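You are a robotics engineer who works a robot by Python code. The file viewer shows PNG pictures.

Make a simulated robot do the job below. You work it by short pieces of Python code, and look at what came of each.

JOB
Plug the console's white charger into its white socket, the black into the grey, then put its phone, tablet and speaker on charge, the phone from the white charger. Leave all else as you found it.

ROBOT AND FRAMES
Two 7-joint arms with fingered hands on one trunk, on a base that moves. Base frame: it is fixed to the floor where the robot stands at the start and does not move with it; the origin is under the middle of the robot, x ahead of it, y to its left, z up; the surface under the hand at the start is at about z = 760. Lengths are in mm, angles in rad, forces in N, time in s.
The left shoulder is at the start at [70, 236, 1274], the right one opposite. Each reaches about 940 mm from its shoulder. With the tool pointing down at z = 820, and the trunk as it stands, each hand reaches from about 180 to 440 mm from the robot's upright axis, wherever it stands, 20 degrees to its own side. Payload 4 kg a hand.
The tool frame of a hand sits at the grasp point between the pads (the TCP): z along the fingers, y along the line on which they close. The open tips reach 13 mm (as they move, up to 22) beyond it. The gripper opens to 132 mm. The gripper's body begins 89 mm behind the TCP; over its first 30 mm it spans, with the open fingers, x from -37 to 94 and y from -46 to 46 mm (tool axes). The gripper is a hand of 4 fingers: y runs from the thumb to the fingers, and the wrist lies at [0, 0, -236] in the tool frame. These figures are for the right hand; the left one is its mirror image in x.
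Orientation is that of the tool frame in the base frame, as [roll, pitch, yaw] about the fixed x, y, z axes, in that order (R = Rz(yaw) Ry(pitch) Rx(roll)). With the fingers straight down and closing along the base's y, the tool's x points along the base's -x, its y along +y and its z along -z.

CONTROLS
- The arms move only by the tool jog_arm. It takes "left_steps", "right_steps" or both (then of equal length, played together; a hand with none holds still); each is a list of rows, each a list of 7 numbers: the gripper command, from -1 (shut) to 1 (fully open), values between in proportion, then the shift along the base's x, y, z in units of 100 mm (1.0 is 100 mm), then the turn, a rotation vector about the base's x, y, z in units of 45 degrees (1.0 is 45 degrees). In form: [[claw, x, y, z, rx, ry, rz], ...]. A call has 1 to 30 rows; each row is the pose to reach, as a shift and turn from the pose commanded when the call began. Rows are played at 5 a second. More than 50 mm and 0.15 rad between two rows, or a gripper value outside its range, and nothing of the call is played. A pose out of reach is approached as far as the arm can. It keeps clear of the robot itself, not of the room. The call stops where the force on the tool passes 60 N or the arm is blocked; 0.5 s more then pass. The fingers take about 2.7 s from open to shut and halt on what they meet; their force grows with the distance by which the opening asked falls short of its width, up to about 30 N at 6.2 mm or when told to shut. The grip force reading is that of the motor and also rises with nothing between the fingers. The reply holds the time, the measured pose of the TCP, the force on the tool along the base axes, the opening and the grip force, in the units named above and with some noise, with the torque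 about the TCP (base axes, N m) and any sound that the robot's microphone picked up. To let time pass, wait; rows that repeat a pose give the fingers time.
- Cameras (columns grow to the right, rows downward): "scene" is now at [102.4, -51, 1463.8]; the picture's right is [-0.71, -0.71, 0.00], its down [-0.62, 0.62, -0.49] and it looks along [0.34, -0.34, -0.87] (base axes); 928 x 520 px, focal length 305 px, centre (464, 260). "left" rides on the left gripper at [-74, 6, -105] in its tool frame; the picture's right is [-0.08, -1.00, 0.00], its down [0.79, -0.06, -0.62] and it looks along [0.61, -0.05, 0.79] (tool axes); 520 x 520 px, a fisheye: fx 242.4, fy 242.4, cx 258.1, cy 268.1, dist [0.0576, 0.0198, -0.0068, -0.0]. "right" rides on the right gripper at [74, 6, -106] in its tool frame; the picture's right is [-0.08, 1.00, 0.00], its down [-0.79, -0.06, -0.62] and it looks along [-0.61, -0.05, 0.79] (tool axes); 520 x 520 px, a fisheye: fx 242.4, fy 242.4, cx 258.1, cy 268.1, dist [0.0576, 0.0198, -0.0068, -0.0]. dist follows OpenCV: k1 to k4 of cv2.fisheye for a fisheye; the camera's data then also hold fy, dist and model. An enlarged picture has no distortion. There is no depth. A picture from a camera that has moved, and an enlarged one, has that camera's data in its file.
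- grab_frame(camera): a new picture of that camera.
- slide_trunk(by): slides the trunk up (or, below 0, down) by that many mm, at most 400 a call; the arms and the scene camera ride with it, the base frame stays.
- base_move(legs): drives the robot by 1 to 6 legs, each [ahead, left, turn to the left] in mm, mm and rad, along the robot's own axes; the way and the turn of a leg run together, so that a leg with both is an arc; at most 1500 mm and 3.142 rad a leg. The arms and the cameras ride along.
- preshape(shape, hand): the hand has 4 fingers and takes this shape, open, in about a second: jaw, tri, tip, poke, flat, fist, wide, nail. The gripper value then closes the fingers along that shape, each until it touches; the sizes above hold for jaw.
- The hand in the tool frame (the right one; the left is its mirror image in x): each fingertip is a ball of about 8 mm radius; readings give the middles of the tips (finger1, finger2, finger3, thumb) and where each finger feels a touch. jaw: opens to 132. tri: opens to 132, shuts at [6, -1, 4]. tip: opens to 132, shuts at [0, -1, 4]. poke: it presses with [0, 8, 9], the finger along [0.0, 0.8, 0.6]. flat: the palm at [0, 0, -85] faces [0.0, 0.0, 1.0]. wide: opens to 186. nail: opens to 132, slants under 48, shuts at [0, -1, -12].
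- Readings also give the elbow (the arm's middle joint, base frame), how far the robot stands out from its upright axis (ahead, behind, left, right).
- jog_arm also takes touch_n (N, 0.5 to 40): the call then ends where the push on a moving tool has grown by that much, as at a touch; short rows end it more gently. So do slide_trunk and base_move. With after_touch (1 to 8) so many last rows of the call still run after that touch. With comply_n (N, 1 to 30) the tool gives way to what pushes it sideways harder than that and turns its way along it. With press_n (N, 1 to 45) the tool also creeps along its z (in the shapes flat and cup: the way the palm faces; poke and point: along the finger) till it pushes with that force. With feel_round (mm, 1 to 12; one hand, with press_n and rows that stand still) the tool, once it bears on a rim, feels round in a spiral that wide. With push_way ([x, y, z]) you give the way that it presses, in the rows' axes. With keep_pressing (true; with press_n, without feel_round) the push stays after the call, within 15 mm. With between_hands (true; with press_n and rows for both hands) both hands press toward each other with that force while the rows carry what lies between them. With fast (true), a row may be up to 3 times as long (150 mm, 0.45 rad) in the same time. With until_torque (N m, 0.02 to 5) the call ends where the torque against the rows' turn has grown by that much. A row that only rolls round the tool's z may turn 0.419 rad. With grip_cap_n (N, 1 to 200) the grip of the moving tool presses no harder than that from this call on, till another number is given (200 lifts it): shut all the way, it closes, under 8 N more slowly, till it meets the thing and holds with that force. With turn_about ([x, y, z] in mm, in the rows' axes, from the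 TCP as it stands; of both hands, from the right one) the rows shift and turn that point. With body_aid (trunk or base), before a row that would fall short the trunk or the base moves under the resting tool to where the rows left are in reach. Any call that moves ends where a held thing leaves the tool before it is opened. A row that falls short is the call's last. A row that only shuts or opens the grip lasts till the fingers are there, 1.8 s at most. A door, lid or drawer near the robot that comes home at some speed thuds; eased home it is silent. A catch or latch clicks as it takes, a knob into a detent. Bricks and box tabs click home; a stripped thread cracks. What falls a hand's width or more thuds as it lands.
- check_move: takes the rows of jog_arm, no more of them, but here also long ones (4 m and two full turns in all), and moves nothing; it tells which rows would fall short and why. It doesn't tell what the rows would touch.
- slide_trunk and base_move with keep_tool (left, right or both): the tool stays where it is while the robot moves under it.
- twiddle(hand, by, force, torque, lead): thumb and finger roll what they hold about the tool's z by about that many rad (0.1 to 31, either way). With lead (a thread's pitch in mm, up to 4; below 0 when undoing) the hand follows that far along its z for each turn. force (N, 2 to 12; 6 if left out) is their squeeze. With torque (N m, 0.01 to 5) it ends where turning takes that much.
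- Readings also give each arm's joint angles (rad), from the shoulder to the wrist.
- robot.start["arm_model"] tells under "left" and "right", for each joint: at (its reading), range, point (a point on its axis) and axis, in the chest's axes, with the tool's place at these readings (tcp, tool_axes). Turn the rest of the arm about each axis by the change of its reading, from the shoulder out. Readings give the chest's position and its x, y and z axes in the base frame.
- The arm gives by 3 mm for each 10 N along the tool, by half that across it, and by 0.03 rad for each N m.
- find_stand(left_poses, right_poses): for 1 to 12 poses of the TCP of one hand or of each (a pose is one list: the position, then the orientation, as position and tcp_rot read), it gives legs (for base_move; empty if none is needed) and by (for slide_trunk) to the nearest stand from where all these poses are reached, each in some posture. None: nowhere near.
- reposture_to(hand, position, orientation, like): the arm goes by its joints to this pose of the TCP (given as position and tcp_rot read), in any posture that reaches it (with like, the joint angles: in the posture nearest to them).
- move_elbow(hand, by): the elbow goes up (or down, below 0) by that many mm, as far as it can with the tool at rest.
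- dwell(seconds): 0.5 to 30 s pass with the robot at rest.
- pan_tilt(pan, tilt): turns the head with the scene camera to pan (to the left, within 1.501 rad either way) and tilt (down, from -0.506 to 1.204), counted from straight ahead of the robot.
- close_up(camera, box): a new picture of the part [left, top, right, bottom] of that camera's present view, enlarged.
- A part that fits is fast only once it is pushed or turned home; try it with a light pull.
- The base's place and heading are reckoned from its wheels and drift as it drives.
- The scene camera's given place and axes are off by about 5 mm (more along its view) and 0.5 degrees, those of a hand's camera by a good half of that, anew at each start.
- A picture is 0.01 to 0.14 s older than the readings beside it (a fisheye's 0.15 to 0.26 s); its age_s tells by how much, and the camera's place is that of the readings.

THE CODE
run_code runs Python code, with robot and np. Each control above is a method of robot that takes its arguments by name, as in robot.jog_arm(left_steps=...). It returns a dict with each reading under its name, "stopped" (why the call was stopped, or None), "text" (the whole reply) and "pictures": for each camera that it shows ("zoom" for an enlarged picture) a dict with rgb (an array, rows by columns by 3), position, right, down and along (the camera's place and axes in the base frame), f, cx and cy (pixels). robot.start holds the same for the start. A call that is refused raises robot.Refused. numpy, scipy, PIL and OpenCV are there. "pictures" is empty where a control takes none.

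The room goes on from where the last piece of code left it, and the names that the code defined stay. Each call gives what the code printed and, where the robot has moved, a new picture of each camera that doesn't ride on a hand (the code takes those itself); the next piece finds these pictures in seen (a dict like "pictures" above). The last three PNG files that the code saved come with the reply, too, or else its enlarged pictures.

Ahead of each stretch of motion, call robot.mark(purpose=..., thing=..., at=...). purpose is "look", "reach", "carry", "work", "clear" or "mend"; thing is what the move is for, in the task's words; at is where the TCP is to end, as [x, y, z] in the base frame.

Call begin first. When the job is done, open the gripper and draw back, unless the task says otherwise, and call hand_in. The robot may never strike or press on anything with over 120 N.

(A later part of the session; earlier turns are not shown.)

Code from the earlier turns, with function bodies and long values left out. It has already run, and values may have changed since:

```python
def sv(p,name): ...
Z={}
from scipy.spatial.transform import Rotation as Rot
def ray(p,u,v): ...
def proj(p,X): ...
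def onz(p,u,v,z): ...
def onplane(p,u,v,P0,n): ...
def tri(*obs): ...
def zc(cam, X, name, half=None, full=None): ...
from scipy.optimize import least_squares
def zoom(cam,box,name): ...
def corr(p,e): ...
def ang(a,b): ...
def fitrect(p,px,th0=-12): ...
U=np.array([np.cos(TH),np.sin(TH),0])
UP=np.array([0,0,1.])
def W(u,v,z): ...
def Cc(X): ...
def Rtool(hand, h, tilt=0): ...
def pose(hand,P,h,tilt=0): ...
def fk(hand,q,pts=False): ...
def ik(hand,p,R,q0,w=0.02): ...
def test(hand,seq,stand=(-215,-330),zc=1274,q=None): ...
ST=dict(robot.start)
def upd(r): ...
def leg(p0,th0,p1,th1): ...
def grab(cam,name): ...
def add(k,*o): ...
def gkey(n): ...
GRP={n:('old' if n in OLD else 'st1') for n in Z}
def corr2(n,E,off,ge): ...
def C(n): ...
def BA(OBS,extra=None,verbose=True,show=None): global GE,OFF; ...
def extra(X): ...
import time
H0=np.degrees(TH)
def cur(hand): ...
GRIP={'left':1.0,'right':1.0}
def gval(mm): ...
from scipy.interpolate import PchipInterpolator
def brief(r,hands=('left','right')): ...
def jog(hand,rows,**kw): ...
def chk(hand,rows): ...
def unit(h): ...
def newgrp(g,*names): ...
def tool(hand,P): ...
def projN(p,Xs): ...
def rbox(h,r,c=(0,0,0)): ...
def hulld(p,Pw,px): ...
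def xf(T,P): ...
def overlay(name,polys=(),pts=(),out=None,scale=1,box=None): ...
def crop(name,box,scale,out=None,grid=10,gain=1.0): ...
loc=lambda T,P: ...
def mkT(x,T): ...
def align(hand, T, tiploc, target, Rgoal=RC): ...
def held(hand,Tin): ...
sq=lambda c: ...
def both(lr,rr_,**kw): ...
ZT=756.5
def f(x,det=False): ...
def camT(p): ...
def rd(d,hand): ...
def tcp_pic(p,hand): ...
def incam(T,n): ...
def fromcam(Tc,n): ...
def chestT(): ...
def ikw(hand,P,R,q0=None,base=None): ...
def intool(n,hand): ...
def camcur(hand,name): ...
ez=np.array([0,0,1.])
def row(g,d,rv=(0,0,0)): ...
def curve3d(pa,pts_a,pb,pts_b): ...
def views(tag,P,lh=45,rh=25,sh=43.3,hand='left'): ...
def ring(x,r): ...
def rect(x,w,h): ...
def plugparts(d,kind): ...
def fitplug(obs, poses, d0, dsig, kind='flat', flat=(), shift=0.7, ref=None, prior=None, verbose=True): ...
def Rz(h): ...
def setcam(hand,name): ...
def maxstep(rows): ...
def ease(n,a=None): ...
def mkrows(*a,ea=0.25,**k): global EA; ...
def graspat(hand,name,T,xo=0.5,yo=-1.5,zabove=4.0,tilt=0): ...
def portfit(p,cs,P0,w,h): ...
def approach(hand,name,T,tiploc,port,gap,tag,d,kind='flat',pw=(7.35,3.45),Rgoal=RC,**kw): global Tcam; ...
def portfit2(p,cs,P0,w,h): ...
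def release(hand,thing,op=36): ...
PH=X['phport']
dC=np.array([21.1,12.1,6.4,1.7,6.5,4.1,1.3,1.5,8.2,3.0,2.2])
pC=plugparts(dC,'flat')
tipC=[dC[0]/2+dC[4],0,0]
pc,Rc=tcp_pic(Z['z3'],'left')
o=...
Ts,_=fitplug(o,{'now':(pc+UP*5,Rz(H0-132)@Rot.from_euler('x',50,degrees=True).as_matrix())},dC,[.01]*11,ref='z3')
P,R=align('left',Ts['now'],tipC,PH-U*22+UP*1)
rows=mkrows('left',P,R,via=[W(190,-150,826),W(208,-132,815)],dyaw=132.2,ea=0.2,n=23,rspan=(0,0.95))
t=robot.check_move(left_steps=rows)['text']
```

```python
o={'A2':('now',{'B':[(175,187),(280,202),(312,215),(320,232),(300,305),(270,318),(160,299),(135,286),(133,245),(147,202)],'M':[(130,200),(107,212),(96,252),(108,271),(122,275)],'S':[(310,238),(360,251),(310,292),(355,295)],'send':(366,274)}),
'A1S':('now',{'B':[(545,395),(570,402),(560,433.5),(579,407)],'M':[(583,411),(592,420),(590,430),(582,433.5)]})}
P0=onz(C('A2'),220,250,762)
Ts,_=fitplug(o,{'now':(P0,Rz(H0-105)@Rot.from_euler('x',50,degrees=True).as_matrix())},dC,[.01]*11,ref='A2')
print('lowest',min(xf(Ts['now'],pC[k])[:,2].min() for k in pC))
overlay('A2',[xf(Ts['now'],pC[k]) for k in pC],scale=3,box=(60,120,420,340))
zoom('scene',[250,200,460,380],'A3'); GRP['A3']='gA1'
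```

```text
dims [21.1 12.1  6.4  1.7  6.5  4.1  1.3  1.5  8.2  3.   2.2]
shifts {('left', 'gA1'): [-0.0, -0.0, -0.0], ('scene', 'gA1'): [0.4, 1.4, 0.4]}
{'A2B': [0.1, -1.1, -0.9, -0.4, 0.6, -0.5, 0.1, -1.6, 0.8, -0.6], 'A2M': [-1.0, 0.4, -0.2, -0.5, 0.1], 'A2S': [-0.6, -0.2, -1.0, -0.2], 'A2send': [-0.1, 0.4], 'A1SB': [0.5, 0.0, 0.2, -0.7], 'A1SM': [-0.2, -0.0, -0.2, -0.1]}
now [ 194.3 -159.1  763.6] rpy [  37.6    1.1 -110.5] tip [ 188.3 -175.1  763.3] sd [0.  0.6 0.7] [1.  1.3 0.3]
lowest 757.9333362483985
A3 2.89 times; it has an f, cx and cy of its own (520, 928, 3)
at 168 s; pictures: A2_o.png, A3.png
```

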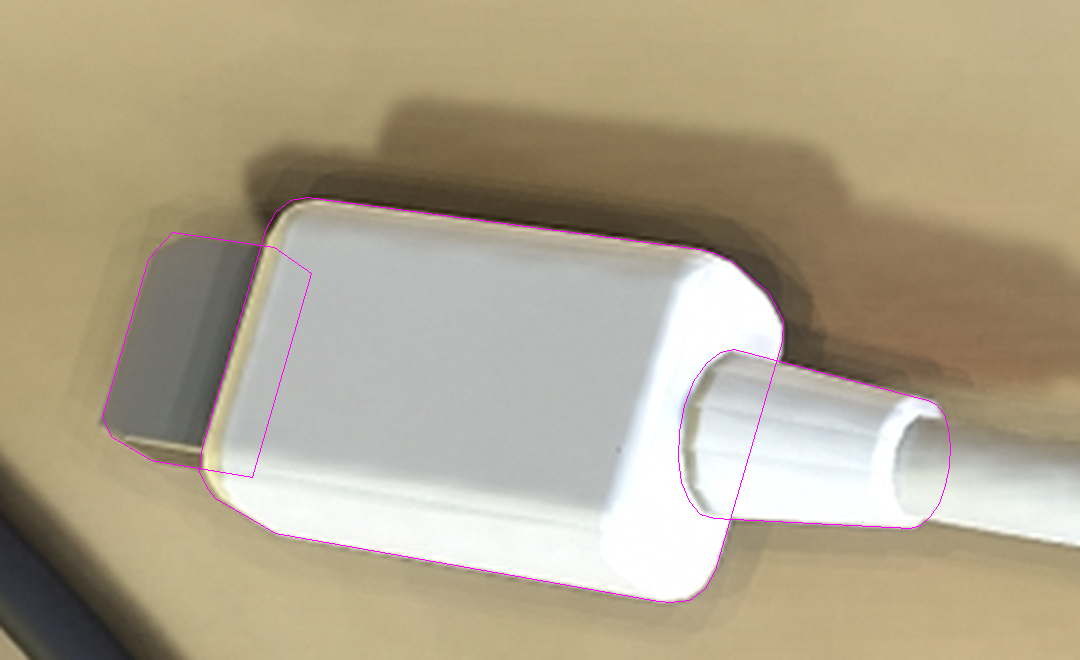

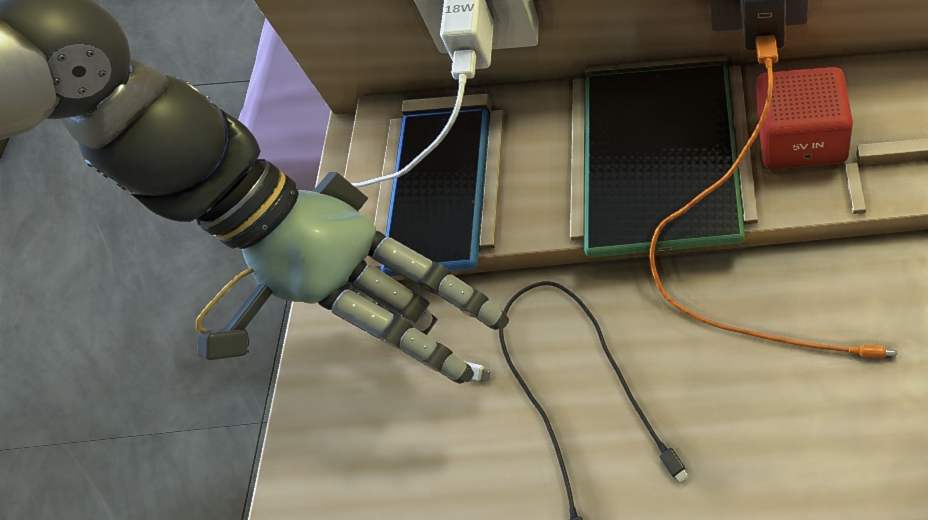

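```python
from scipy.optimize import minimize
# rest shape of the white cord, from the first pictures (A end -> C end)
pl=[('h2',205,236),('h2',222,226),('h2',300,181),('h2',380,143),('h2',450,103),('h2',510,80),('h2',570,42),('h2',610,10),('h5',497,490),('h5',485,455),('h5',455,428),('h5',415,417),('h5',370,428),('h5',310,448),('h5',260,477),('h5',200,511),('h2',280,27),('h2',220,65),('h2',175,91),('h2',155,101)]
P=np.array([Cc(onz(C(n),u,v,760)) for n,u,v in pl]); s_=np.r_[0,np.cumsum(np.linalg.norm(np.diff(P,axis=0),axis=1))]; print(s_)
N=24; Lc_=s_[-1]; l=Lc_/N; f_=PchipInterpolator(s_,P); Q=f_(np.linspace(0,Lc_,N+1)); hd=np.unwrap(np.arctan2(*np.diff(Q,axis=0)[:,[1,0]].T))
hd=np.r_[np.radians(124.4-180),hd,np.radians(125.6)]; k0=np.diff(hd); print(np.degrees(k0))
def expm_(w):
    t=np.linalg.norm(w,axis=-1)[...,None,None]+1e-12; K=np.zeros(w.shape[:-1]+(3,3)); K[...,0,1]=-w[...,2];K[...,0,2]=w[...,1];K[...,1,0]=w[...,2];K[...,1,2]=-w[...,0];K[...,2,0]=-w[...,1];K[...,2,1]=w[...,0]
    return np.eye(3)+np.sin(t)/t*K+(1-np.cos(t))/t**2*K@K
def rod(w,p0,k0_,l_):
    B=w.shape[0]; n=len(k0_); E=expm_(w.reshape(B,n,3)); R=np.tile(Rz(180),(B,1,1)); p=np.tile(p0,(B,1)).astype(float); Ps=[p]
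    for i in range(n):
        R=R@Rz(np.degrees(k0_[i]))@E[:,i]; p=p+R[:,:,0]*(l_ if i<n-1 else 10.5); Ps.append(p)
    return np.stack(Ps,1),R
def solve(p0,end,Lg,mp=60,gj=0.8,w0=None,k0_=None,l_=None,head=None):
    k0_=k0 if k0_ is None else k0_; l_=l_ or l; n=len(k0_)
    def En(w):
        Ps,R=rod(w,p0,k0_,l_); ww=w.reshape(len(w),n,3)
        e=0.5*((ww**2)*[gj,1,1]).sum((1,2))/l_+(Ps[:,1:-1,2].sum(1)*l_+mp*Ps[:,-1,2])/Lg**3
        fl=np.where((Ps[...,0]>283)&(Ps[...,1]<-45),792,758.5); e=e+1e-3*(np.minimum(Ps[...,2]-fl,0)**2).sum(1)
        tipz=Ps[:,-1,2]+R[:,2,0]*10; e=e+1e-3*(np.minimum(tipz-761,0)**2+np.minimum(Ps[:,-2,2]-761,0)**2)
        if end is not None: e=e+1e-4*((Ps[:,-1,:2]-end)**2).sum(1)
        return e*100
    def fg(w):
        Wm=np.vstack([w,w+1e-6*np.eye(len(w))]); e=En(Wm); return e[0],(e[1:]-e[0])/1e-6
    s=minimize(fg,np.zeros(3*n) if w0 is None else w0,jac=True,method='L-BFGS-B',options=dict(maxiter=400))
    Ps,R=rod(s.x[None],p0,k0_,l_); return s.x,Ps[0],Rot.from_matrix(R[0]).as_euler('xyz',degrees=True)
p0=np.array([372.5,-186.6,928]); t=time.time()
for Lg in(110,150,200):
    w,Ps,e=solve(p0,np.array([194,-159]),Lg); w2,Ps2,e2=solve(p0,np.array([180.6,-158.3]),Lg,w0=w); print(Lg,e,e2,Ps[[4,8,12,16,20]].round(0).tolist(),time.time()-t)
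print(curve3d(C('x7'),[(345,65),(300,110),(240,112),(200,125),(212,180),(270,245)],C('l14'),[(262,240),(270,215),(290,190),(320,175),(350,160),(365,130),(360,90),(340,50),(318,15)]))
sv(Z['l14'],'l14.png')
```

```text
[  0.    7.2  40.9  75.  106.8 132.7 161.9 183.6 196.9 214.8 234.1 253.  273.  300.  324.3 352.7 371.5 399.7 419.9 428.5]
[ -0.4  -0.5  -4.2  -1.9   5.5  -0.4 -10.2   6.6   9.    0.6  37.5  33.7  25.1  25.1  31.5   7.9   5.3  11.5  -1.7   0.5   2.    1.2  -1.8  -4.
   3.3]
110 [  1.8  13.6 160.3] [  1.8  13.6 160.3] [[319.0, -202.0, 886.0], [286.0, -234.0, 831.0], [303.0, -279.0, 799.0], [323.0, -227.0, 800.0], [268.0, -187.0, 784.0]] 0.48022913932800293
150 [ 80.1  26.  124.3] [ 83.5  24.3 128.7] [[303.0, -199.0, 919.0], [239.0, -229.0, 913.0], [216.0, -286.0, 903.0], [245.0, -275.0, 848.0], [232.0, -220.0, 804.0]] 1.0737018585205078
200 [109.9  55.3 100.7] [119.4  55.7 106.9] [[301.0, -183.0, 931.0], [233.0, -181.0, 949.0], [182.0, -215.0, 960.0], [192.0, -236.0, 900.0], [200.0, -204.0, 837.0]] 1.5250723361968994
[[ 354.  -158.1  859.5]
 [ 262.  -161.4  940. ]
 [ 296.9 -110.9  890.6]
 [ 291.3  -97.1  888.4]
 [ 296.   -65.4  799.9]
 [ 256.6  -80.3  751.3]]
at 168 s; pictures: l14.png
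```

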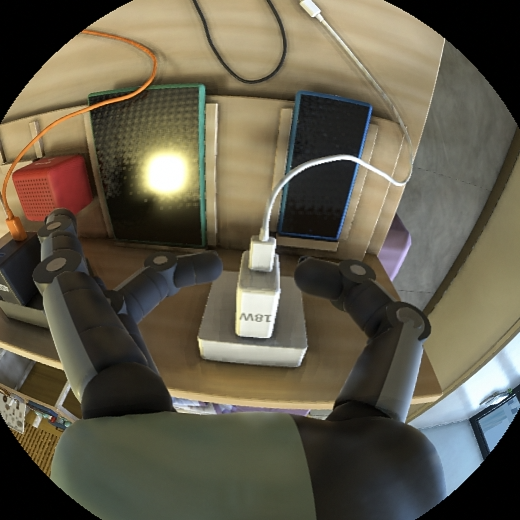

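```python
meas=curve3d(C('x7'),[(350,55),(325,95),(285,116),(240,112),(205,110),(198,145),(215,187),(270,245),(330,297)],C('l14'),[(263,236),(272,200),(295,172),(335,157),(370,167),(398,184),(409,170),(405,130),(380,85),(345,45),(320,17)]); print(meas)
print(np.linalg.norm(np.diff(np.vstack([p0,meas,[180.6,-158.3,762]]),axis=0),axis=1).sum())
M_=np.vstack([p0,meas,[180.6,-158.3,762]]); sm=np.r_[0,np.cumsum(np.linalg.norm(np.diff(M_,axis=0),axis=1))]
tgtP=PchipInterpolator(sm/sm[-1],M_)(np.r_[np.arange(N+1)*l,N*l+10.5]/(N*l+10.5))
def f(w):
    Ps,R=rod(w[None],p0,k0,l); return np.r_[((Ps[0]-tgtP)/8).ravel(),w*5,(R[0]-Rz(-132)@Rot.from_euler('x',23,degrees=True).as_matrix()).ravel()*5]
s=least_squares(f,np.zeros(3*len(k0)),max_nfev=60); wi=s.x; print(np.degrees(wi.reshape(-1,3).sum(0)),np.abs(s.fun[:78]).max()*8)
for Lg in(90,110,130,160):
  for gj in(0.7,):
    w,Ps,e=solve(p0,np.array([180.6,-158.3]),Lg,w0=wi,gj=gj); w2,Ps2,e2=solve(p0,np.array([194,-159]),Lg,w0=w,gj=gj); print(Lg,gj,e,e2,'rms',np.sqrt(((Ps-tgtP)**2).sum(1).mean()).round(1),Ps[[4,8,12,16,20]].round(0).tolist())
print(tgtP[[4,8,12,16,20]].round(0).tolist())
```

```text
[[ 341.2 -172.2  889.4]
 [ 331.3 -143.2  853.6]
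 [ 263.4 -148.6  932.2]
 [ 287.1 -105.4  906.5]
 [ 332.   -50.   845. ]
 [ 355.3   -1.6  759.1]
 [ 291.3  -41.3  795.4]
 [ 242.4  -85.4  780.6]
 [ 200.9 -131.   763. ]]
703.3011646456406
[ -83.7   85.6 -113.9] 36.783522103016026
90 0.7 [  22.8   -7.  -125.5] [  22.8   -7.  -125.5] rms 44.7 [[318.0, -162.0, 891.0], [281.0, -111.0, 889.0], [300.0, -64.0, 840.0], [283.0, -49.0, 778.0], [231.0, -94.0, 781.0]]
110 0.7 [  26.    -5.1 -126.2] [  26.    -5.1 -126.2] rms 44.6 [[318.0, -161.0, 892.0], [283.0, -109.0, 886.0], [301.0, -61.0, 838.0], [283.0, -48.0, 776.0], [231.0, -94.0, 776.0]]
130 0.7 [  30.8   -1.4 -125.1] [  30.8   -1.4 -125.1] rms 46.7 [[317.0, -161.0, 893.0], [282.0, -107.0, 884.0], [299.0, -59.0, 837.0], [280.0, -49.0, 774.0], [229.0, -97.0, 771.0]]
160 0.7 [  45.9   -1.  -129.9] [  45.9   -1.  -129.9] rms 48.8 [[319.0, -155.0, 896.0], [296.0, -94.0, 876.0], [310.0, -45.0, 831.0], [283.0, -50.0, 771.0], [233.0, -99.0, 763.0]]
[[324.0, -144.0, 858.0], [271.0, -134.0, 924.0], [329.0, -55.0, 852.0], [355.0, -2.0, 759.0], [266.0, -63.0, 790.0]]
at 168 s; pictures: none, as the robot has not moved
```

```python
sig=lambda x:1/(1+np.exp(-np.clip(x,-30,30)))
def solve(p0,end,Lg,mp=60,gj=0.8,w0=None,k0_=None,l_=None):
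    k0_=k0 if k0_ is None else k0_; l_=l_ or l; n=len(k0_)
    def En(w):
        Ps,R=rod(w,p0,k0_,l_); ww=w.reshape(len(w),n,3)
        e=0.5*((ww**2)*[gj,1,1]).sum((1,2))/l_+(Ps[:,1:-1,2].sum(1)*l_+mp*Ps[:,-1,2])/Lg**3
        fl=758.5+32*sig((Ps[...,0]-283)/3)*sig((-50-Ps[...,1])/3); e=e+1e-4*(np.minimum(Ps[...,2]-fl,0)**2).sum(1)
        tipz=Ps[:,-1,2]+R[:,2,0]*10; e=e+2e-4*(np.minimum(tipz-762,0)**2+np.minimum(Ps[:,-2,2]-762,0)**2)
        if end is not None: e=e+2e-5*((Ps[:,-1,:2]-end)**2).sum(1)
        return e*100
    def fg(w):
        I=1e-5*np.eye(len(w)); e=En(np.vstack([w,w+I,w-I])); return e[0],(e[1:len(w)+1]-e[len(w)+1:])/2e-5
    s=minimize(fg,np.zeros(3*n) if w0 is None else w0,jac=True,method='BFGS',options=dict(maxiter=400,gtol=1e-4))
    Ps,R=rod(s.x[None],p0,k0_,l_); return s.x,Ps[0],Rot.from_matrix(R[0]).as_euler('xyz',degrees=True)
t=time.time()
for Lg in(100,130):
    w,Ps,e=solve(p0,np.array([180.6,-158.3]),Lg,w0=wi); print(Lg,e,Ps[[4,8,12,16,20]].round(0).tolist())
    for en in[(194,-159),(170,-150),(150,-140),(130,-120),(110,-110),(150,-180),(190,-200),(180,-120),(150,-100),(200,-100)]:
        w2,Ps2,e2=solve(p0,np.array(en,float),Lg,w0=w); print('  ',en,e2,Ps2[-1])
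print(time.time()-t)
```

```text
100 [  45.5   -3.3 -126.8] [[329.0, -151.0, 889.0], [334.0, -98.0, 844.0], [339.0, -47.0, 801.0], [282.0, -50.0, 766.0], [229.0, -96.0, 758.0]]
   (194, -159) [  46.5   -3.4 -124.4] [ 192.  -160.5  762.3]
   (170, -150) [  45.3   -3.2 -132.7] [ 167.2 -152.1  762.3]
   (150, -140) [  48.    -2.9 -145. ] [ 149.2 -140.5  762.2]
   (130, -120) [  47.7   -2.9 -155.8] [ 127.5 -121.3  762.2]
   (110, -110) [  50.4   -2.7 -165.6] [ 109.  -110.9  762.2]
   (150, -180) [  52.1   -2.7 -136.7] [ 148.1 -182.2  762.2]
   (190, -200) [  52.1   -2.8 -118.9] [ 188.3 -202.4  762.2]
   (180, -120) [  43.    -2.1 -140.2] [ 178.  -120.5  762.1]
   (150, -100) [  45.6   -2.8 -156.3] [ 148.8 -100.3  762.2]
   (200, -100) [  44.7   -0.5 -141.4] [ 196.2 -100.6  761.9]
130 [  59.1   -0.1 -135.1] [[325.0, -149.0, 898.0], [326.0, -89.0, 862.0], [332.0, -36.0, 822.0], [287.0, -53.0, 777.0], [237.0, -102.0, 764.0]]
   (194, -159) [  60.4   -0.2 -131.5] [ 191.9 -161.2  761.9]
   (170, -150) [  58.4   -0.2 -140.5] [ 168.2 -151.7  761.9]
   (150, -140) [  59.4   -0.2 -149.9] [ 149.  -140.9  761.9]
   (130, -120) [  59.    -0.2 -161.1] [ 128.2 -121.2  761.9]
   (110, -110) [  60.2   -0.1 -169.2] [ 108.9 -111.   761.9]
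   (150, -180) [  63.1   -0.4 -141.1] [ 148.9 -181.5  761.9]
   (190, -200) [  64.8   -0.9 -124.8] [ 188.8 -202.   762. ]
   (180, -120) [  57.4   -0.1 -147.1] [ 178.3 -121.   761.9]
   (150, -100) [  57.5   -0.2 -161.5] [ 148.7 -100.7  761.9]
   (200, -100) [  57.1    0.1 -147.5] [ 196.9 -101.2  761.9]
10.499578714370728
at 168 s; pictures: none, as the robot has not moved
```

```python
Tw=Ts['now']; robot.mark(purpose='mend',thing='white cable',at=list(map(float,Tw[0])))
P,R=graspat('left','A2',Tw,xo=0.3,yo=-4.5,zabove=20)
hcur=np.degrees(ST['left_tcp_rot'][2]); hg=np.degrees(np.arctan2(Tw[1][1,0],Tw[1][0,0]))
rows=mkrows('left',P,R,via=[W(203,-148,803)],dyaw=hg-hcur,g=gval(13),ea=0.2,n=15,gspan=(0,0.4),rspan=(0,0.85))
print(maxstep(rows)); t=robot.check_move(left_steps=rows)['text']; print(t)
if t.startswith('every'):
    r=jog('left',rows,grip_cap_n=200)
    zoom('left',[215,195,315,295],'B1'); GRP['B1']='gB1'
    overlay('B1',[xf(Tw,pC[k]) for k in pC],scale=2)
```

```text
(np.float64(5.588667056345928), 0.14715847737980756)
every row is in reach
left fingertips at the last pose, as now bent (base frame): [[439.0, -235.0, 774.0], [489.0, -294.0, 792.0], [413.0, -274.0, 775.0], [499.0, -301.0, 792.0]]
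t 171.7 stopped: None
left pos [ 490.6 -296.   778.7] uvz [ 190.1 -158.3  778.7] rot [3.141, 0.0, -2.138] F(uvz) [ 0.5 -0.1  0.3] T [0.0, 0.0, 0.01] open 12.3 gf 0.1 
  q [1.463, 0.873, -2.086, 2.061, -1.059, -0.335, -0.71] tips [[-22.7, 100.8, -10.2], [0.4, 13.4, -11.2], [22.8, 102.2, -11.9], [0.1, -15.9, -12.8]]
  base [51.1, -415.1, -0.31] chest [54.3, -415.8, 1271.4]
   left joints allow a turn about the tool's z of : [2.269, -3.665]
B1 5.01 times; it has an f, cx and cy of its own (520, 520, 3)
at 172 s; pictures: scene, B1.png, B1_o.png
```

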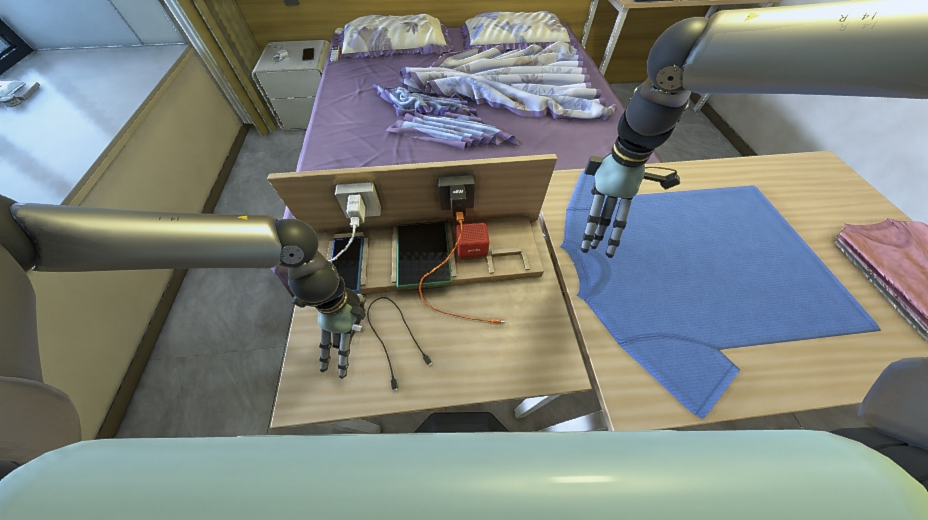

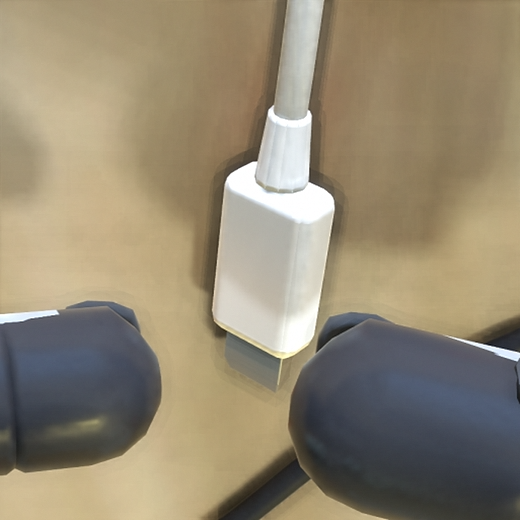

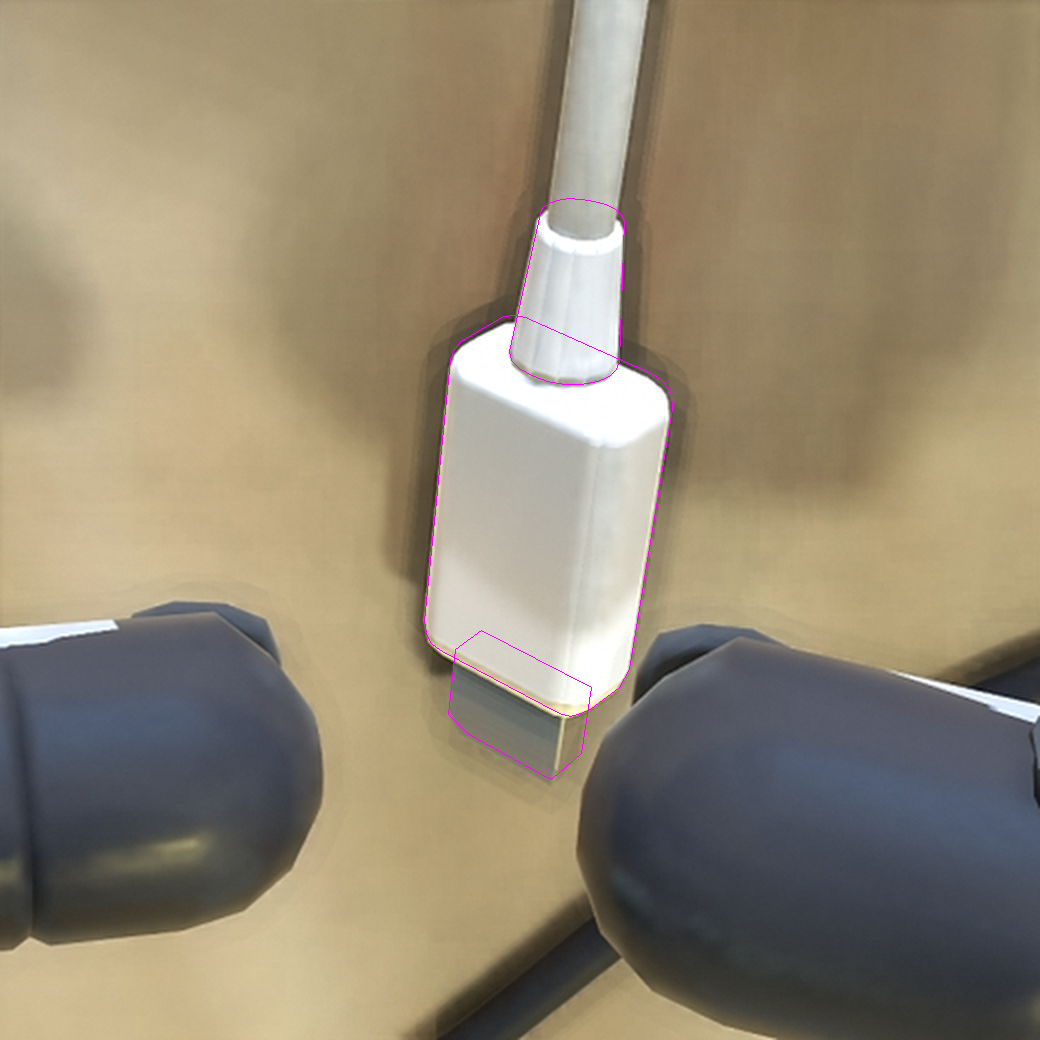

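```python
pt=intool('B1','left'); pc,Rc=tcp_pic(Z['B1'],'left')
print('plug centre in tool',Rc.T@(Tw[0]-pc),'heading diff',ang([0,0,0],Rc[:,0])-hg)
print('thumb inner',onplane(pt,289,415,[0,0,-12.8],ez),'nail tip',onplane(pt,317,352,[0,0,-1.5],ez),onplane(pt,330,316,[0,0,-1.5],ez))
print('finger inner',onplane(pt,161,388,[0,0,-11.2],ez),'nail tip',onplane(pt,141,334,[0,0,-1.5],ez))
B_=xf(Tw,pC['B']); Bt=(B_-pc)@Rc; print('plug y range',Bt[:,1].min(),Bt[:,1].max(),'z range',Bt[:,2].min(),Bt[:,2].max(),'y of top',Bt[np.argmin(Bt[:,2]),1])
```

```text
plug centre in tool [-1.1 -4.9 14.9] heading diff -0.1606860325095738
thumb inner [ -0.9  -5.9 -12.8] nail tip [-0.5 -9.3 -1.5] [ -5.1 -10.   -1.5]
finger inner [ -1.9   6.5 -11.2] nail tip [-1.1  9.  -1.5]
plug y range -10.965514115195115 1.1824077619489788 z range 9.226063155985377 20.553504259992156 y of top -7.182124814920913
at 172 s; pictures: none, as the robot has not moved
```

```python
g=GRIP['left']; ex_,ey_=Rc[:,0],Rc[:,1]; dz=pc[2]-756.6; print(dz)
rows=[row(g,-ex_*1.0-ey_*0.5-UP*6),row(g,-ex_*1.4-ey_*0.9-UP*12),row(g,-ex_*1.4-ey_*1.1-UP*15),row(g,-ex_*1.4-ey_*1.4-UP*17.5),row(g,-ex_*1.4-ey_*1.7-UP*19.5)]
r=jog('left',rows,touch_n=4)
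zoom('left',[215,215,315,315],'B2'); GRP['B2']='gB2'
```

```text
21.903749400476954
t 173.3 stopped: None
left pos [ 492.6 -295.1  758.2] uvz [ 191.9 -157.   758.2] rot [-3.141, 0.0, -2.136] F(uvz) [ 0.3 -0.4  0.1] T [0.0, 0.0, -0.01] open 12.3 gf 0.2 
  q [1.419, 0.855, -2.093, 2.009, -1.016, -0.353, -0.749] tips [[-22.7, 100.8, -10.2], [0.4, 13.4, -11.2], [22.8, 102.2, -11.9], [0.1, -15.9, -12.8]]
  base [51.1, -415.1, -0.31] chest [54.4, -415.8, 1271.4]
   left joints allow a turn about the tool's z of : [2.269, -3.84]
B2 5.06 times; it has an f, cx and cy of its own (520, 520, 3)
at 173 s; pictures: scene, B2.png
```

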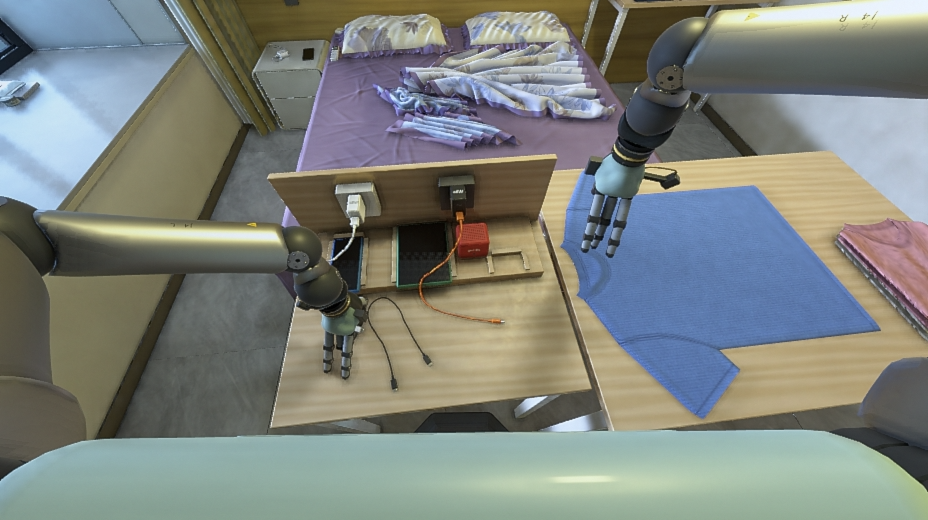

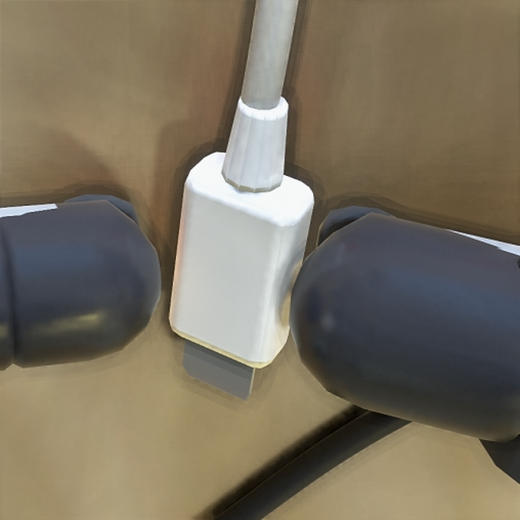

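```python
zoom('left',[215,215,315,315],'B3'); GRP['B3']='gB2'
o={'B3':('now',{'B':[(186,178),(176,270),(169,318),(200,345),(255,366),(282,346),(313,203),(308,240),(298,182),(210,155)],'M':[(183,350),(183,365),(215,389),(246,399),(253,380)],'S':[(236,110),(224,165),(288,112),(285,165)],'send':(264,101)})}
Ts,_=fitplug(o,{'now':Tw},dC,[.01]*11,ref='B3'); Tw=Ts['now']
pc,Rc=tcp_pic(Z['B3'],'left'); print('in tool',Rc.T@(Tw[0]-pc))
hp=np.degrees(np.arctan2(Tw[1][1,0],Tw[1][0,0]))
press=Tw[0]+unit(hp)*11.5+unit(hp+90)*1.5; press[2]=ZT+15
for tilt in(0,20,-20):
  for dh in(0,-20):
    Rr=Rtool('right',hp+270+dh,tilt); Pr=press-Rr@np.array([0,-103,-13])
    hcur=np.degrees(ST['right_tcp_rot'][2])-180; dy=(hp+270+dh-hcur+180)%360-180
    rows=mkrows('right',Pr,Rr,via=[W(190,-480,900),Pr+UP*50+unit(hp)*40],dyaw=dy)
    print(tilt,dh,Cc(Pr),round(dy),robot.check_move(right_steps=rows)['text'].split('\n')[0])
```

```text
B3 5.06 times; it has an f, cx and cy of its own (520, 520, 3)
dims [21.1 12.1  6.4  1.7  6.5  4.1  1.3  1.5  8.2  3.   2.2]
shifts {('left', 'gB2'): [-0.0, 0.0, -0.0]}
{'B3B': [1.1, -1.0, 0.2, 1.0, -3.8, -0.4, 0.0, 2.5, 0.8, -0.8], 'B3M': [0.2, -1.7, 0.7, 1.6, -4.4], 'B3S': [2.0, -0.7, 0.3, 1.1], 'B3send': [1.0, -0.4]}
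now [ 192.3 -158.4  761.7] rpy [  33.2   -0.7 -112.9] tip [ 185.6 -174.1  761.9] sd [0.3 0.5 0.8] [1.3 2.1 0.2]
in tool [ 0.8 -1.1 -3.5]
0 0 [ 149.1 -264.5  758.5] 87 every row is in reach
0 -20 [ 119.1 -245.1  758.5] 67 every row is in reach
20 0 [ 145.  -262.7  759.3] 87 every row is in reach
20 -20 [ 115.8 -242.   759.3] 67 every row is in reach
-20 0 [ 153.2 -266.2  759.3] 87 right hand would fall short: row 16, 17 (row 16: the arm would meet the robot's body; short by 15.0 mm and 0.035 rad; another posture of the arm reaches the last pose; with body_aid the robot looks for a place from which the rows are in reach)
-20 -20 [ 122.4 -248.1  759.3] 67 right hand would fall short: row 14, 15, 16, 17, 18 (row 14: joint 2, 5 at its end (1 is at the shoulder); short by 13.0 mm and 0.035 rad; no clear posture reaches the last pose from here; it does with the base 71.0 mm ahead and 71.0 to the left; it does with the tool turned by [0.14, -0.209, 0.087] rad about the base axes; with body_aid the robot looks for a place from which the rows are in reach)
at 173 s; pictures: scene, B3.png
```

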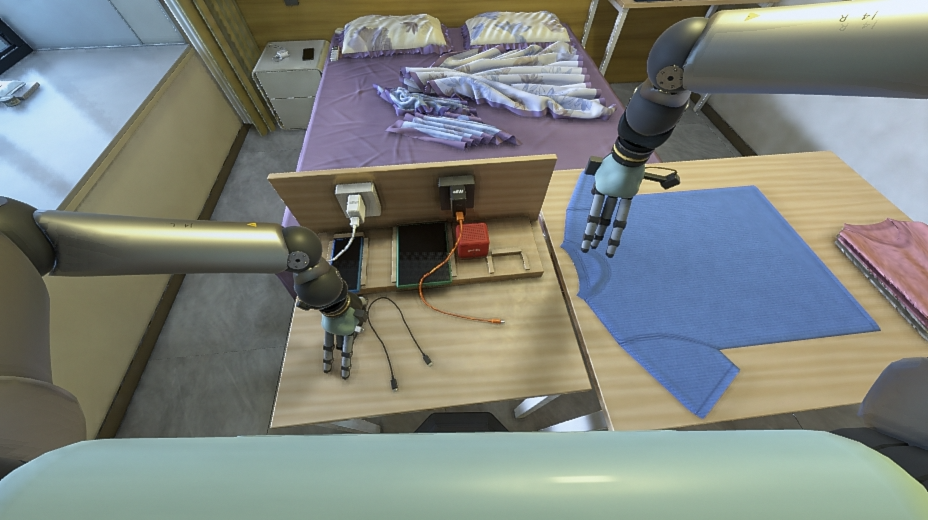

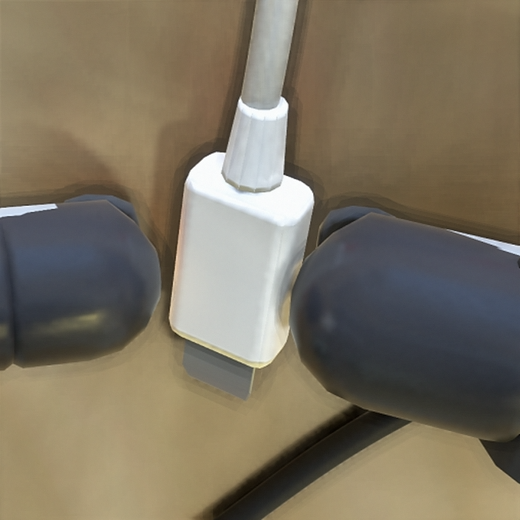

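```python
robot.mark(purpose='mend',thing='white cable',at=list(map(float,press-Rtool('right',hp+270)@np.array([0,-103,-13]))))
r=upd(robot.preshape(shape='wide',hand='right')); GRIP['right']=1.0; print(r['right_fingertips'],r['right_opening'])
th=np.array(r['right_fingertips'][3])
Rr=Rtool('right',hp+270,0); Pr=press+UP*22+unit(hp)*10-Rr@th
hcur=np.degrees(ST['right_tcp_rot'][2])-180; dy=(hp+270-hcur+180)%360-180
rrows=mkrows('right',Pr,Rr,via=[W(190,-480,910),Pr+UP*40+unit(hp)*45],dyaw=dy,step=36)
setcam('left','B3')
P,R=graspat('left','B3',Tw,xo=3.3,yo=-1.0,zabove=2.5)
lrows=mkrows('left',P,R,g=gval(20),n=3)
lrows=[lrows[0][:1]+[0]*6]*(len(rrows)-3)+lrows
for r_ in lrows[:len(rrows)-5]: pass
lrows=[[GRIP['left']]+[0]*6]*(len(rrows)-4)+mkrows('left',P,R,g=gval(20),n=3); lrows.append(lrows[-1])
t=robot.check_move(left_steps=lrows,right_steps=rrows)['text']; print(t)
if t.startswith('every'):
    r=both(lrows,rrows)
    grab('left','l15'); zoom('left',[195,215,335,355],'B4'); grab('right','r15'); newgrp('gB4','l15','B4','r15')
```

```text
[[22.8, 103.1, -13.8], [-0.5, 101.2, -11.1], [-22.6, 101.6, -12.3], [-0.2, -101.2, -15.6]] 183.9
every row is in reach
left fingertips at the last pose, as now bent (base frame): [[425.0, -217.0, 770.0], [484.0, -286.0, 771.0], [398.0, -255.0, 772.0], [509.0, -303.0, 773.0]]
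right fingertips at the last pose, as now bent (base frame): [[385.0, -496.0, 791.0], [367.0, -481.0, 789.0], [348.0, -469.0, 791.0], [482.0, -315.0, 794.0]]
t 178.8 stopped: None
left pos [ 495.4 -292.7  760.1] uvz [ 194.1 -154.1  760.1] rot [3.141, -0.004, -2.17] F(uvz) [ 0.7  0.6 -0.4] T [0.04, 0.05, 0.0] open 19.0 gf 0.1 
  q [1.426, 0.864, -2.094, 2.009, -1.016, -0.344, -0.791] tips [[-22.7, 100.8, -10.2], [0.1, 18.0, -10.5], [22.8, 102.2, -11.9], [-0.3, -18.9, -13.3]]
right pos [ 425.9 -400.1  778.9] uvz [ 148.3 -273.5  778.9] rot [3.142, -0.001, -0.611] F(uvz) [0.9 0.6 0. ] T [0.0, 0.02, -0.01] open 185.4 gf 0.1 
  q [1.442, -0.244, -2.033, 1.538, -1.136, -0.117, -1.051] tips [[22.8, 103.1, -13.8], [0.3, 102.8, -12.9], [-23.3, 102.0, -12.0], [-0.1, -102.7, -16.2]]
  base [51.1, -415.1, -0.31] chest [55.4, -413.3, 1272.3]
   left joints allow a turn about the tool's z of : [2.269, -3.84]
   right joints allow a turn about the tool's z of : [4.189, -2.094]
B4 3.50 times; it has an f, cx and cy of its own (520, 520, 3)
at 179 s; pictures: scene, l15.png, B4.png, r15.png
```

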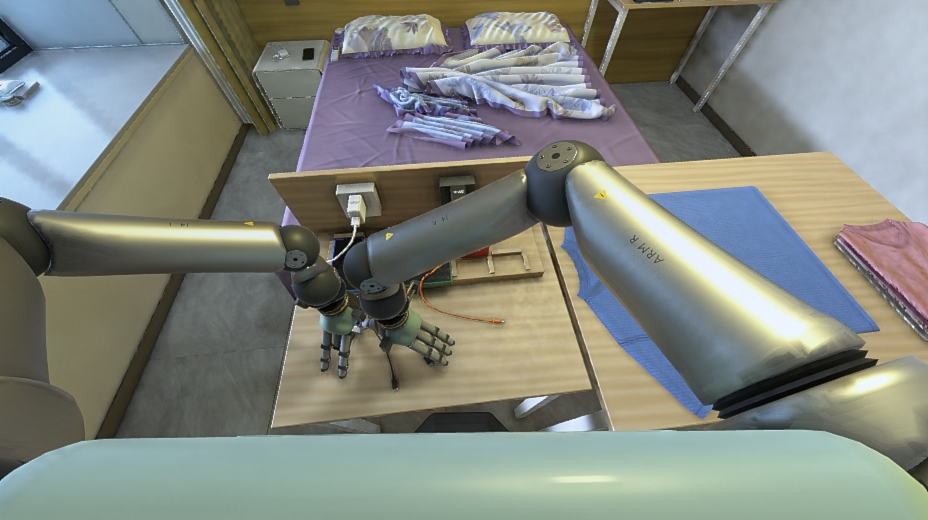

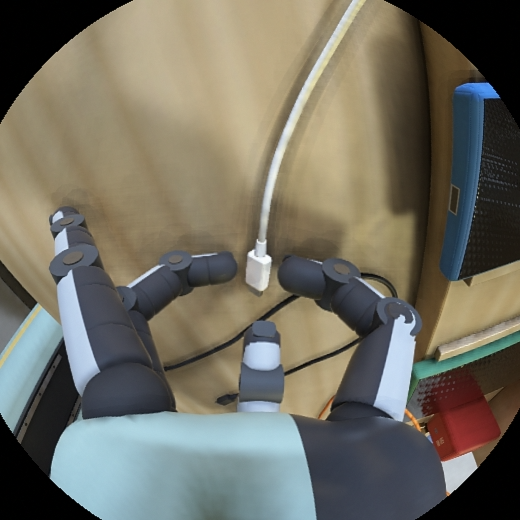

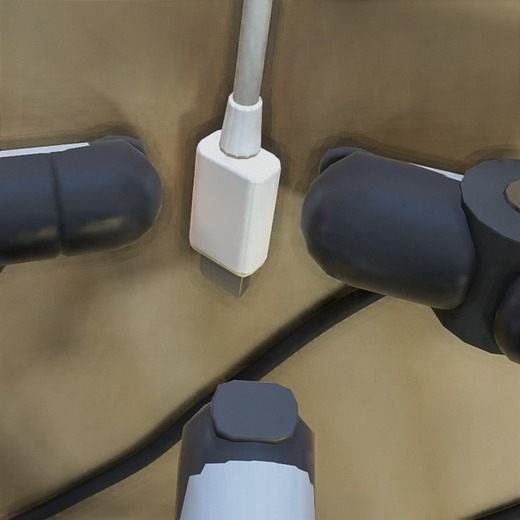

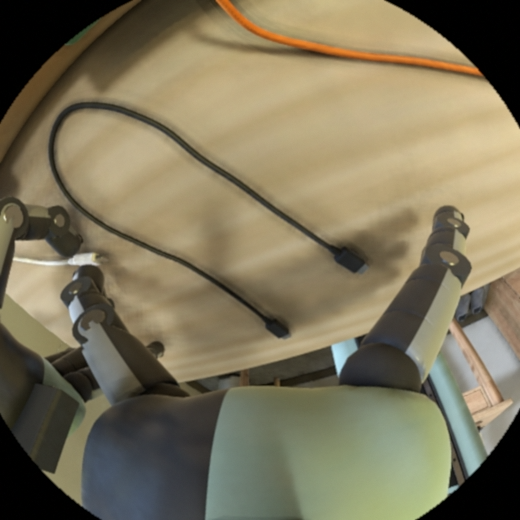

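```python
zoom('right',[45,225,125,305],'B5'); GRP['B5']='gB4'
pr,Rr_=cur('right'); th=np.array(ST['right_fingertips'][3]); TH_=pr+Rr_@th
b4=C('B4'); print('thumb by readings',Cc(TH_),proj(b4,TH_),'radius px',8.7*b4['f']/((TH_-b4['position'])@b4['along']))
o={'B4':('now',{'B':[(196,155),(190,235),(215,262),(243,276),(266,258),(280,170),(270,152),(210,133)],'M':[(201,262),(220,284),(239,296),(246,286)],'S':[(228,102),(221,140),(263,105),(261,140)],'send':(246,97)})}
Ts,_=fitplug(o,{'now':Tw},dC,[.01]*11,ref='B4'); Tw=Ts['now']
pc,Rc=tcp_pic(Z['B4'],'left'); print('plug in left tool',Rc.T@(Tw[0]-pc),'thumb in left tool',Rc.T@(TH_-pc))
overlay('B5',[xf(Tw,pC[k]) for k in pC],[TH_],scale=2)
```

```text
B5 4.07 times; it has an f, cx and cy of its own (520, 520, 3)
thumb by readings [ 188.5 -179.   795.1] [247.5 468.8] radius px 64.3408290868238
dims [21.1 12.1  6.4  1.7  6.5  4.1  1.3  1.5  8.2  3.   2.2]
shifts {('left', 'gB4'): [0.0, -0.0, 0.0]}
{'B4B': [0.5, -0.1, 1.4, -0.3, -0.1, -0.6, -0.4, 0.1], 'B4M': [-0.8, -0.5, 1.2, -2.1], 'B4S': [0.5, -1.0, 1.1, -0.2], 'B4send': [-0.0, 0.4]}
now [ 192.7 -158.7  763.4] rpy [  38.1    0.8 -112.8] tip [ 186.1 -174.5  763.2] sd [0.4 0.6 0.9] [1.5 2.  0.3]
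plug in left tool [ 4.5 -0.  -3.5] thumb in left tool [ 24.9  -3.9 -35.1]
at 179 s; pictures: B5.png, B5_o.png
```

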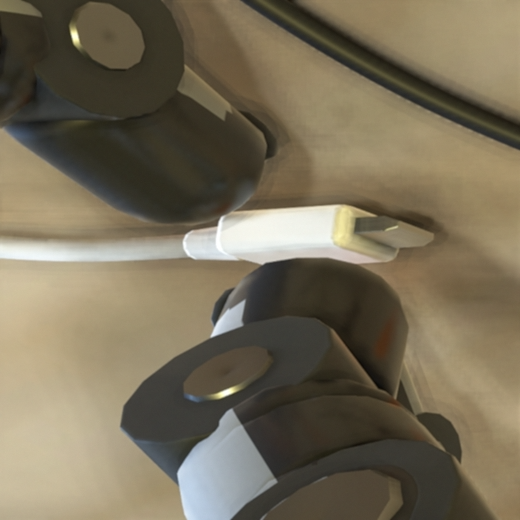

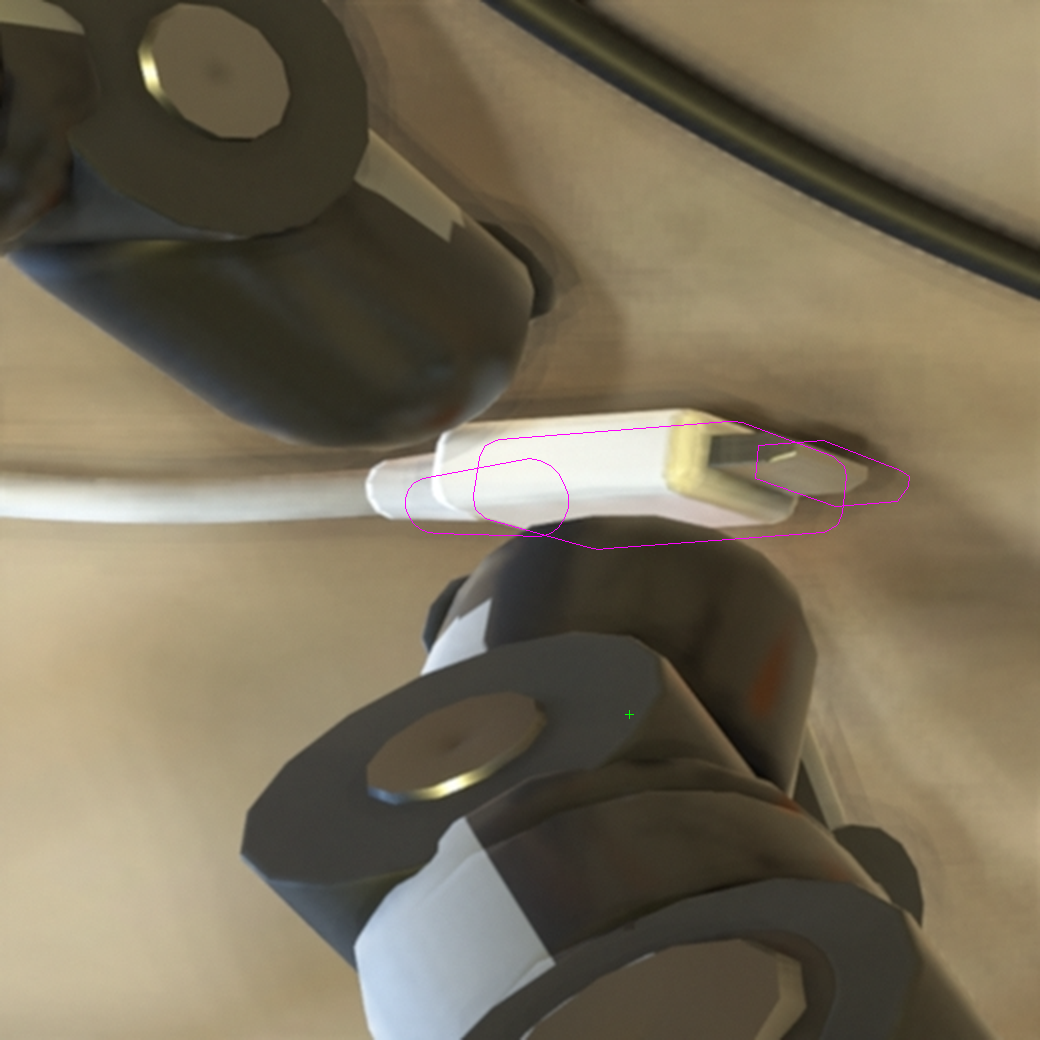

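```python
hp=np.degrees(np.arctan2(Tw[1][1,0],Tw[1][0,0])); a_=unit(hp); l_v=unit(hp+90)
d0=-a_*9.0-l_v*1.5
rows=[row(1,d0*0.6-UP*5),row(1,d0-UP*11),row(1,d0-UP*15),row(1,d0-UP*18),row(1,d0+l_v*0.7-UP*20.5),row(1,d0+l_v*1.2-UP*23),row(1,d0+l_v*1.2-UP*25)]
r=jog('right',rows,touch_n=2.0)
r=jog('right',[row(1,[0,0,0])]*4,press_n=2.5,keep_pressing=True)
zoom('left',[205,215,325,335],'B6'); zoom('right',[45,225,125,305],'B7'); newgrp('gB6','B6','B7')
```

```text
t 180.8 stopped: stopped in row 7 (right hand): the force on the tool changed by as much as was asked; the commanded pose now lies on the row's line, as far along as the tool got
right pos [ 430.4 -390.4  757.3] uvz [ 150.7 -263.1  757.3] rot [-3.135, -0.002, -0.61] F(uvz) [-0.2 -0.4  1.6] T [0.06, -0.07, -0.04] open 185.7 gf 0.2 
  q [1.367, -0.264, -2.028, 1.449, -1.143, -0.157, -1.112] tips [[22.8, 103.1, -13.8], [0.3, 102.8, -12.9], [-23.3, 102.0, -12.0], [0.2, -102.8, -17.0]]
  base [51.1, -415.1, -0.31] chest [55.4, -413.0, 1272.1]
   right_touch : [None, None, None, [0.5, -104.3, -8.3]]
   right joints allow a turn about the tool's z of : [4.189, -2.094]
   stopped in row 7 (right hand) : the force on the tool changed by as much as was asked; the commanded pose now lies on the row's line, as far along as the tool got
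t 182.1 stopped: None
right pos [ 429.5 -390.4  756.5] uvz [ 149.8 -263.3  756.5] rot [-3.133, -0.004, -0.611] F(uvz) [-0.  -1.3  2.5] T [0.15, -0.09, -0.03] open 185.7 gf 0.1 
  q [1.365, -0.264, -2.03, 1.447, -1.141, -0.159, -1.114] tips [[22.8, 103.1, -13.8], [0.3, 102.8, -12.9], [-23.3, 102.0, -12.0], [0.2, -102.8, -17.0]]
  base [51.1, -415.1, -0.31] chest [55.3, -413.2, 1272.2]
   left_mean force : [0.22, 0.03, -0.04]
   right_mean force : [0.01, -0.4, 1.45]
   right_still pressing with : 2.5
   right_touch : [None, None, None, [-0.5, -104.4, -8.8]]
   right joints allow a turn about the tool's z of : [4.189, -2.094]
B6 4.17 times; it has an f, cx and cy of its own (520, 520, 3)
B7 4.07 times; it has an f, cx and cy of its own (520, 520, 3)
at 182 s; pictures: scene, B6.png, B7.png
```

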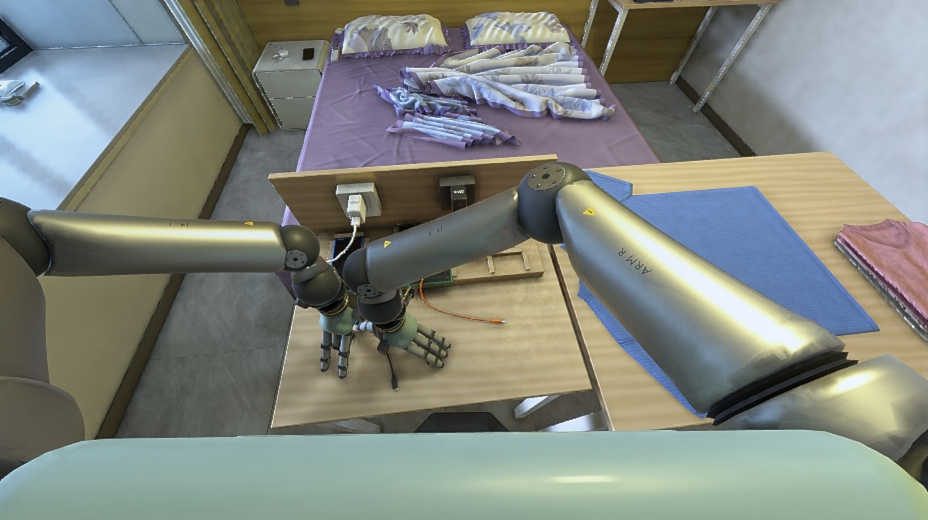

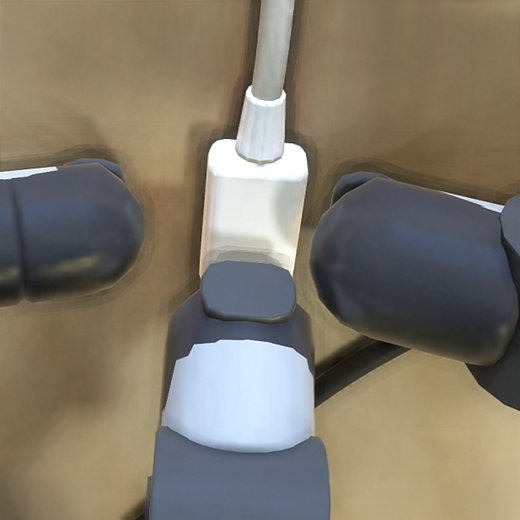

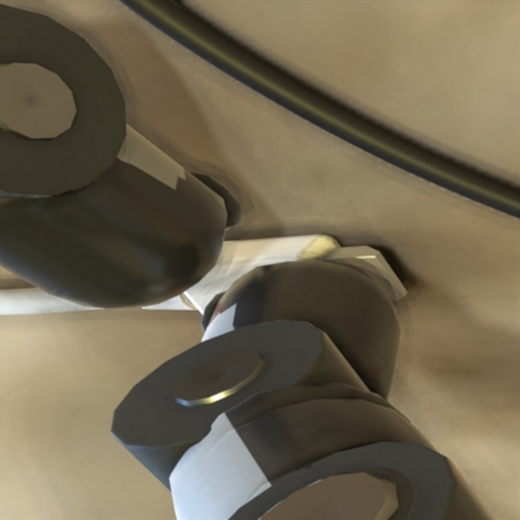

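```python
crop('B6',(185,70,325,300),4); crop('B7',(120,210,430,330),3)
o={'B6':('now',{'B':[(207,165),(203,220),(200,265),(225,139),(290,143),(307,170),(302,215),(297,255)],'S':[(243,100),(237,140),(286,100),(285,140)],'send':(265,92)}),
'B7':('now',{'B':[(250,239),(310,235),(335,243)],'M':[(365,246),(385,256),(406,292)]})}
Ts,_=fitplug(o,{'now':(Tw[0],Rz(hp)@Rot.from_euler('y',12,degrees=True).as_matrix())},dC,[.01]*11,ref='B6',shift=2.0,prior=lambda T:[(xf(T['now'],[8.8,0,-3.2])[2]-ZT-0.5)/0.7])
Tf=Ts['now']; pc,Rc=tcp_pic(Z['B6'],'left'); print('plug in left tool',Rc.T@(Tf[0]-pc))
overlay('B6',[xf(Tf,pC[k]) for k in pC],scale=4,box=(185,70,325,330))
```

```text
dims [21.1 12.1  6.4  1.7  6.5  4.1  1.3  1.5  8.2  3.   2.2]
shifts {('left', 'gB6'): [-0.0, 0.0, 0.0], ('right', 'gB6'): [1.8, -1.2, 1.2]}
{'B6B': [0.4, 0.3, 0.1, -0.1, 0.2, -1.0, 0.2, 1.3], 'B6S': [1.7, -0.8, 1.2, 0.7], 'B6send': [0.8, -0.1], 'B7B': [1.9, -0.0, -1.9], 'B7M': [-1.1, 1.3, 0.2]}
now [ 195.7 -158.1  761.1] rpy [   0.3    1.2 -111.6] tip [ 189.4 -174.   760.8] sd [0.2 0.4 0.7] [1.3 1.8 0.3]
plug in left tool [ 2.7 -2.7 -1.2]
at 182 s; pictures: B6_c.png, B7_c.png, B6_o.png
```

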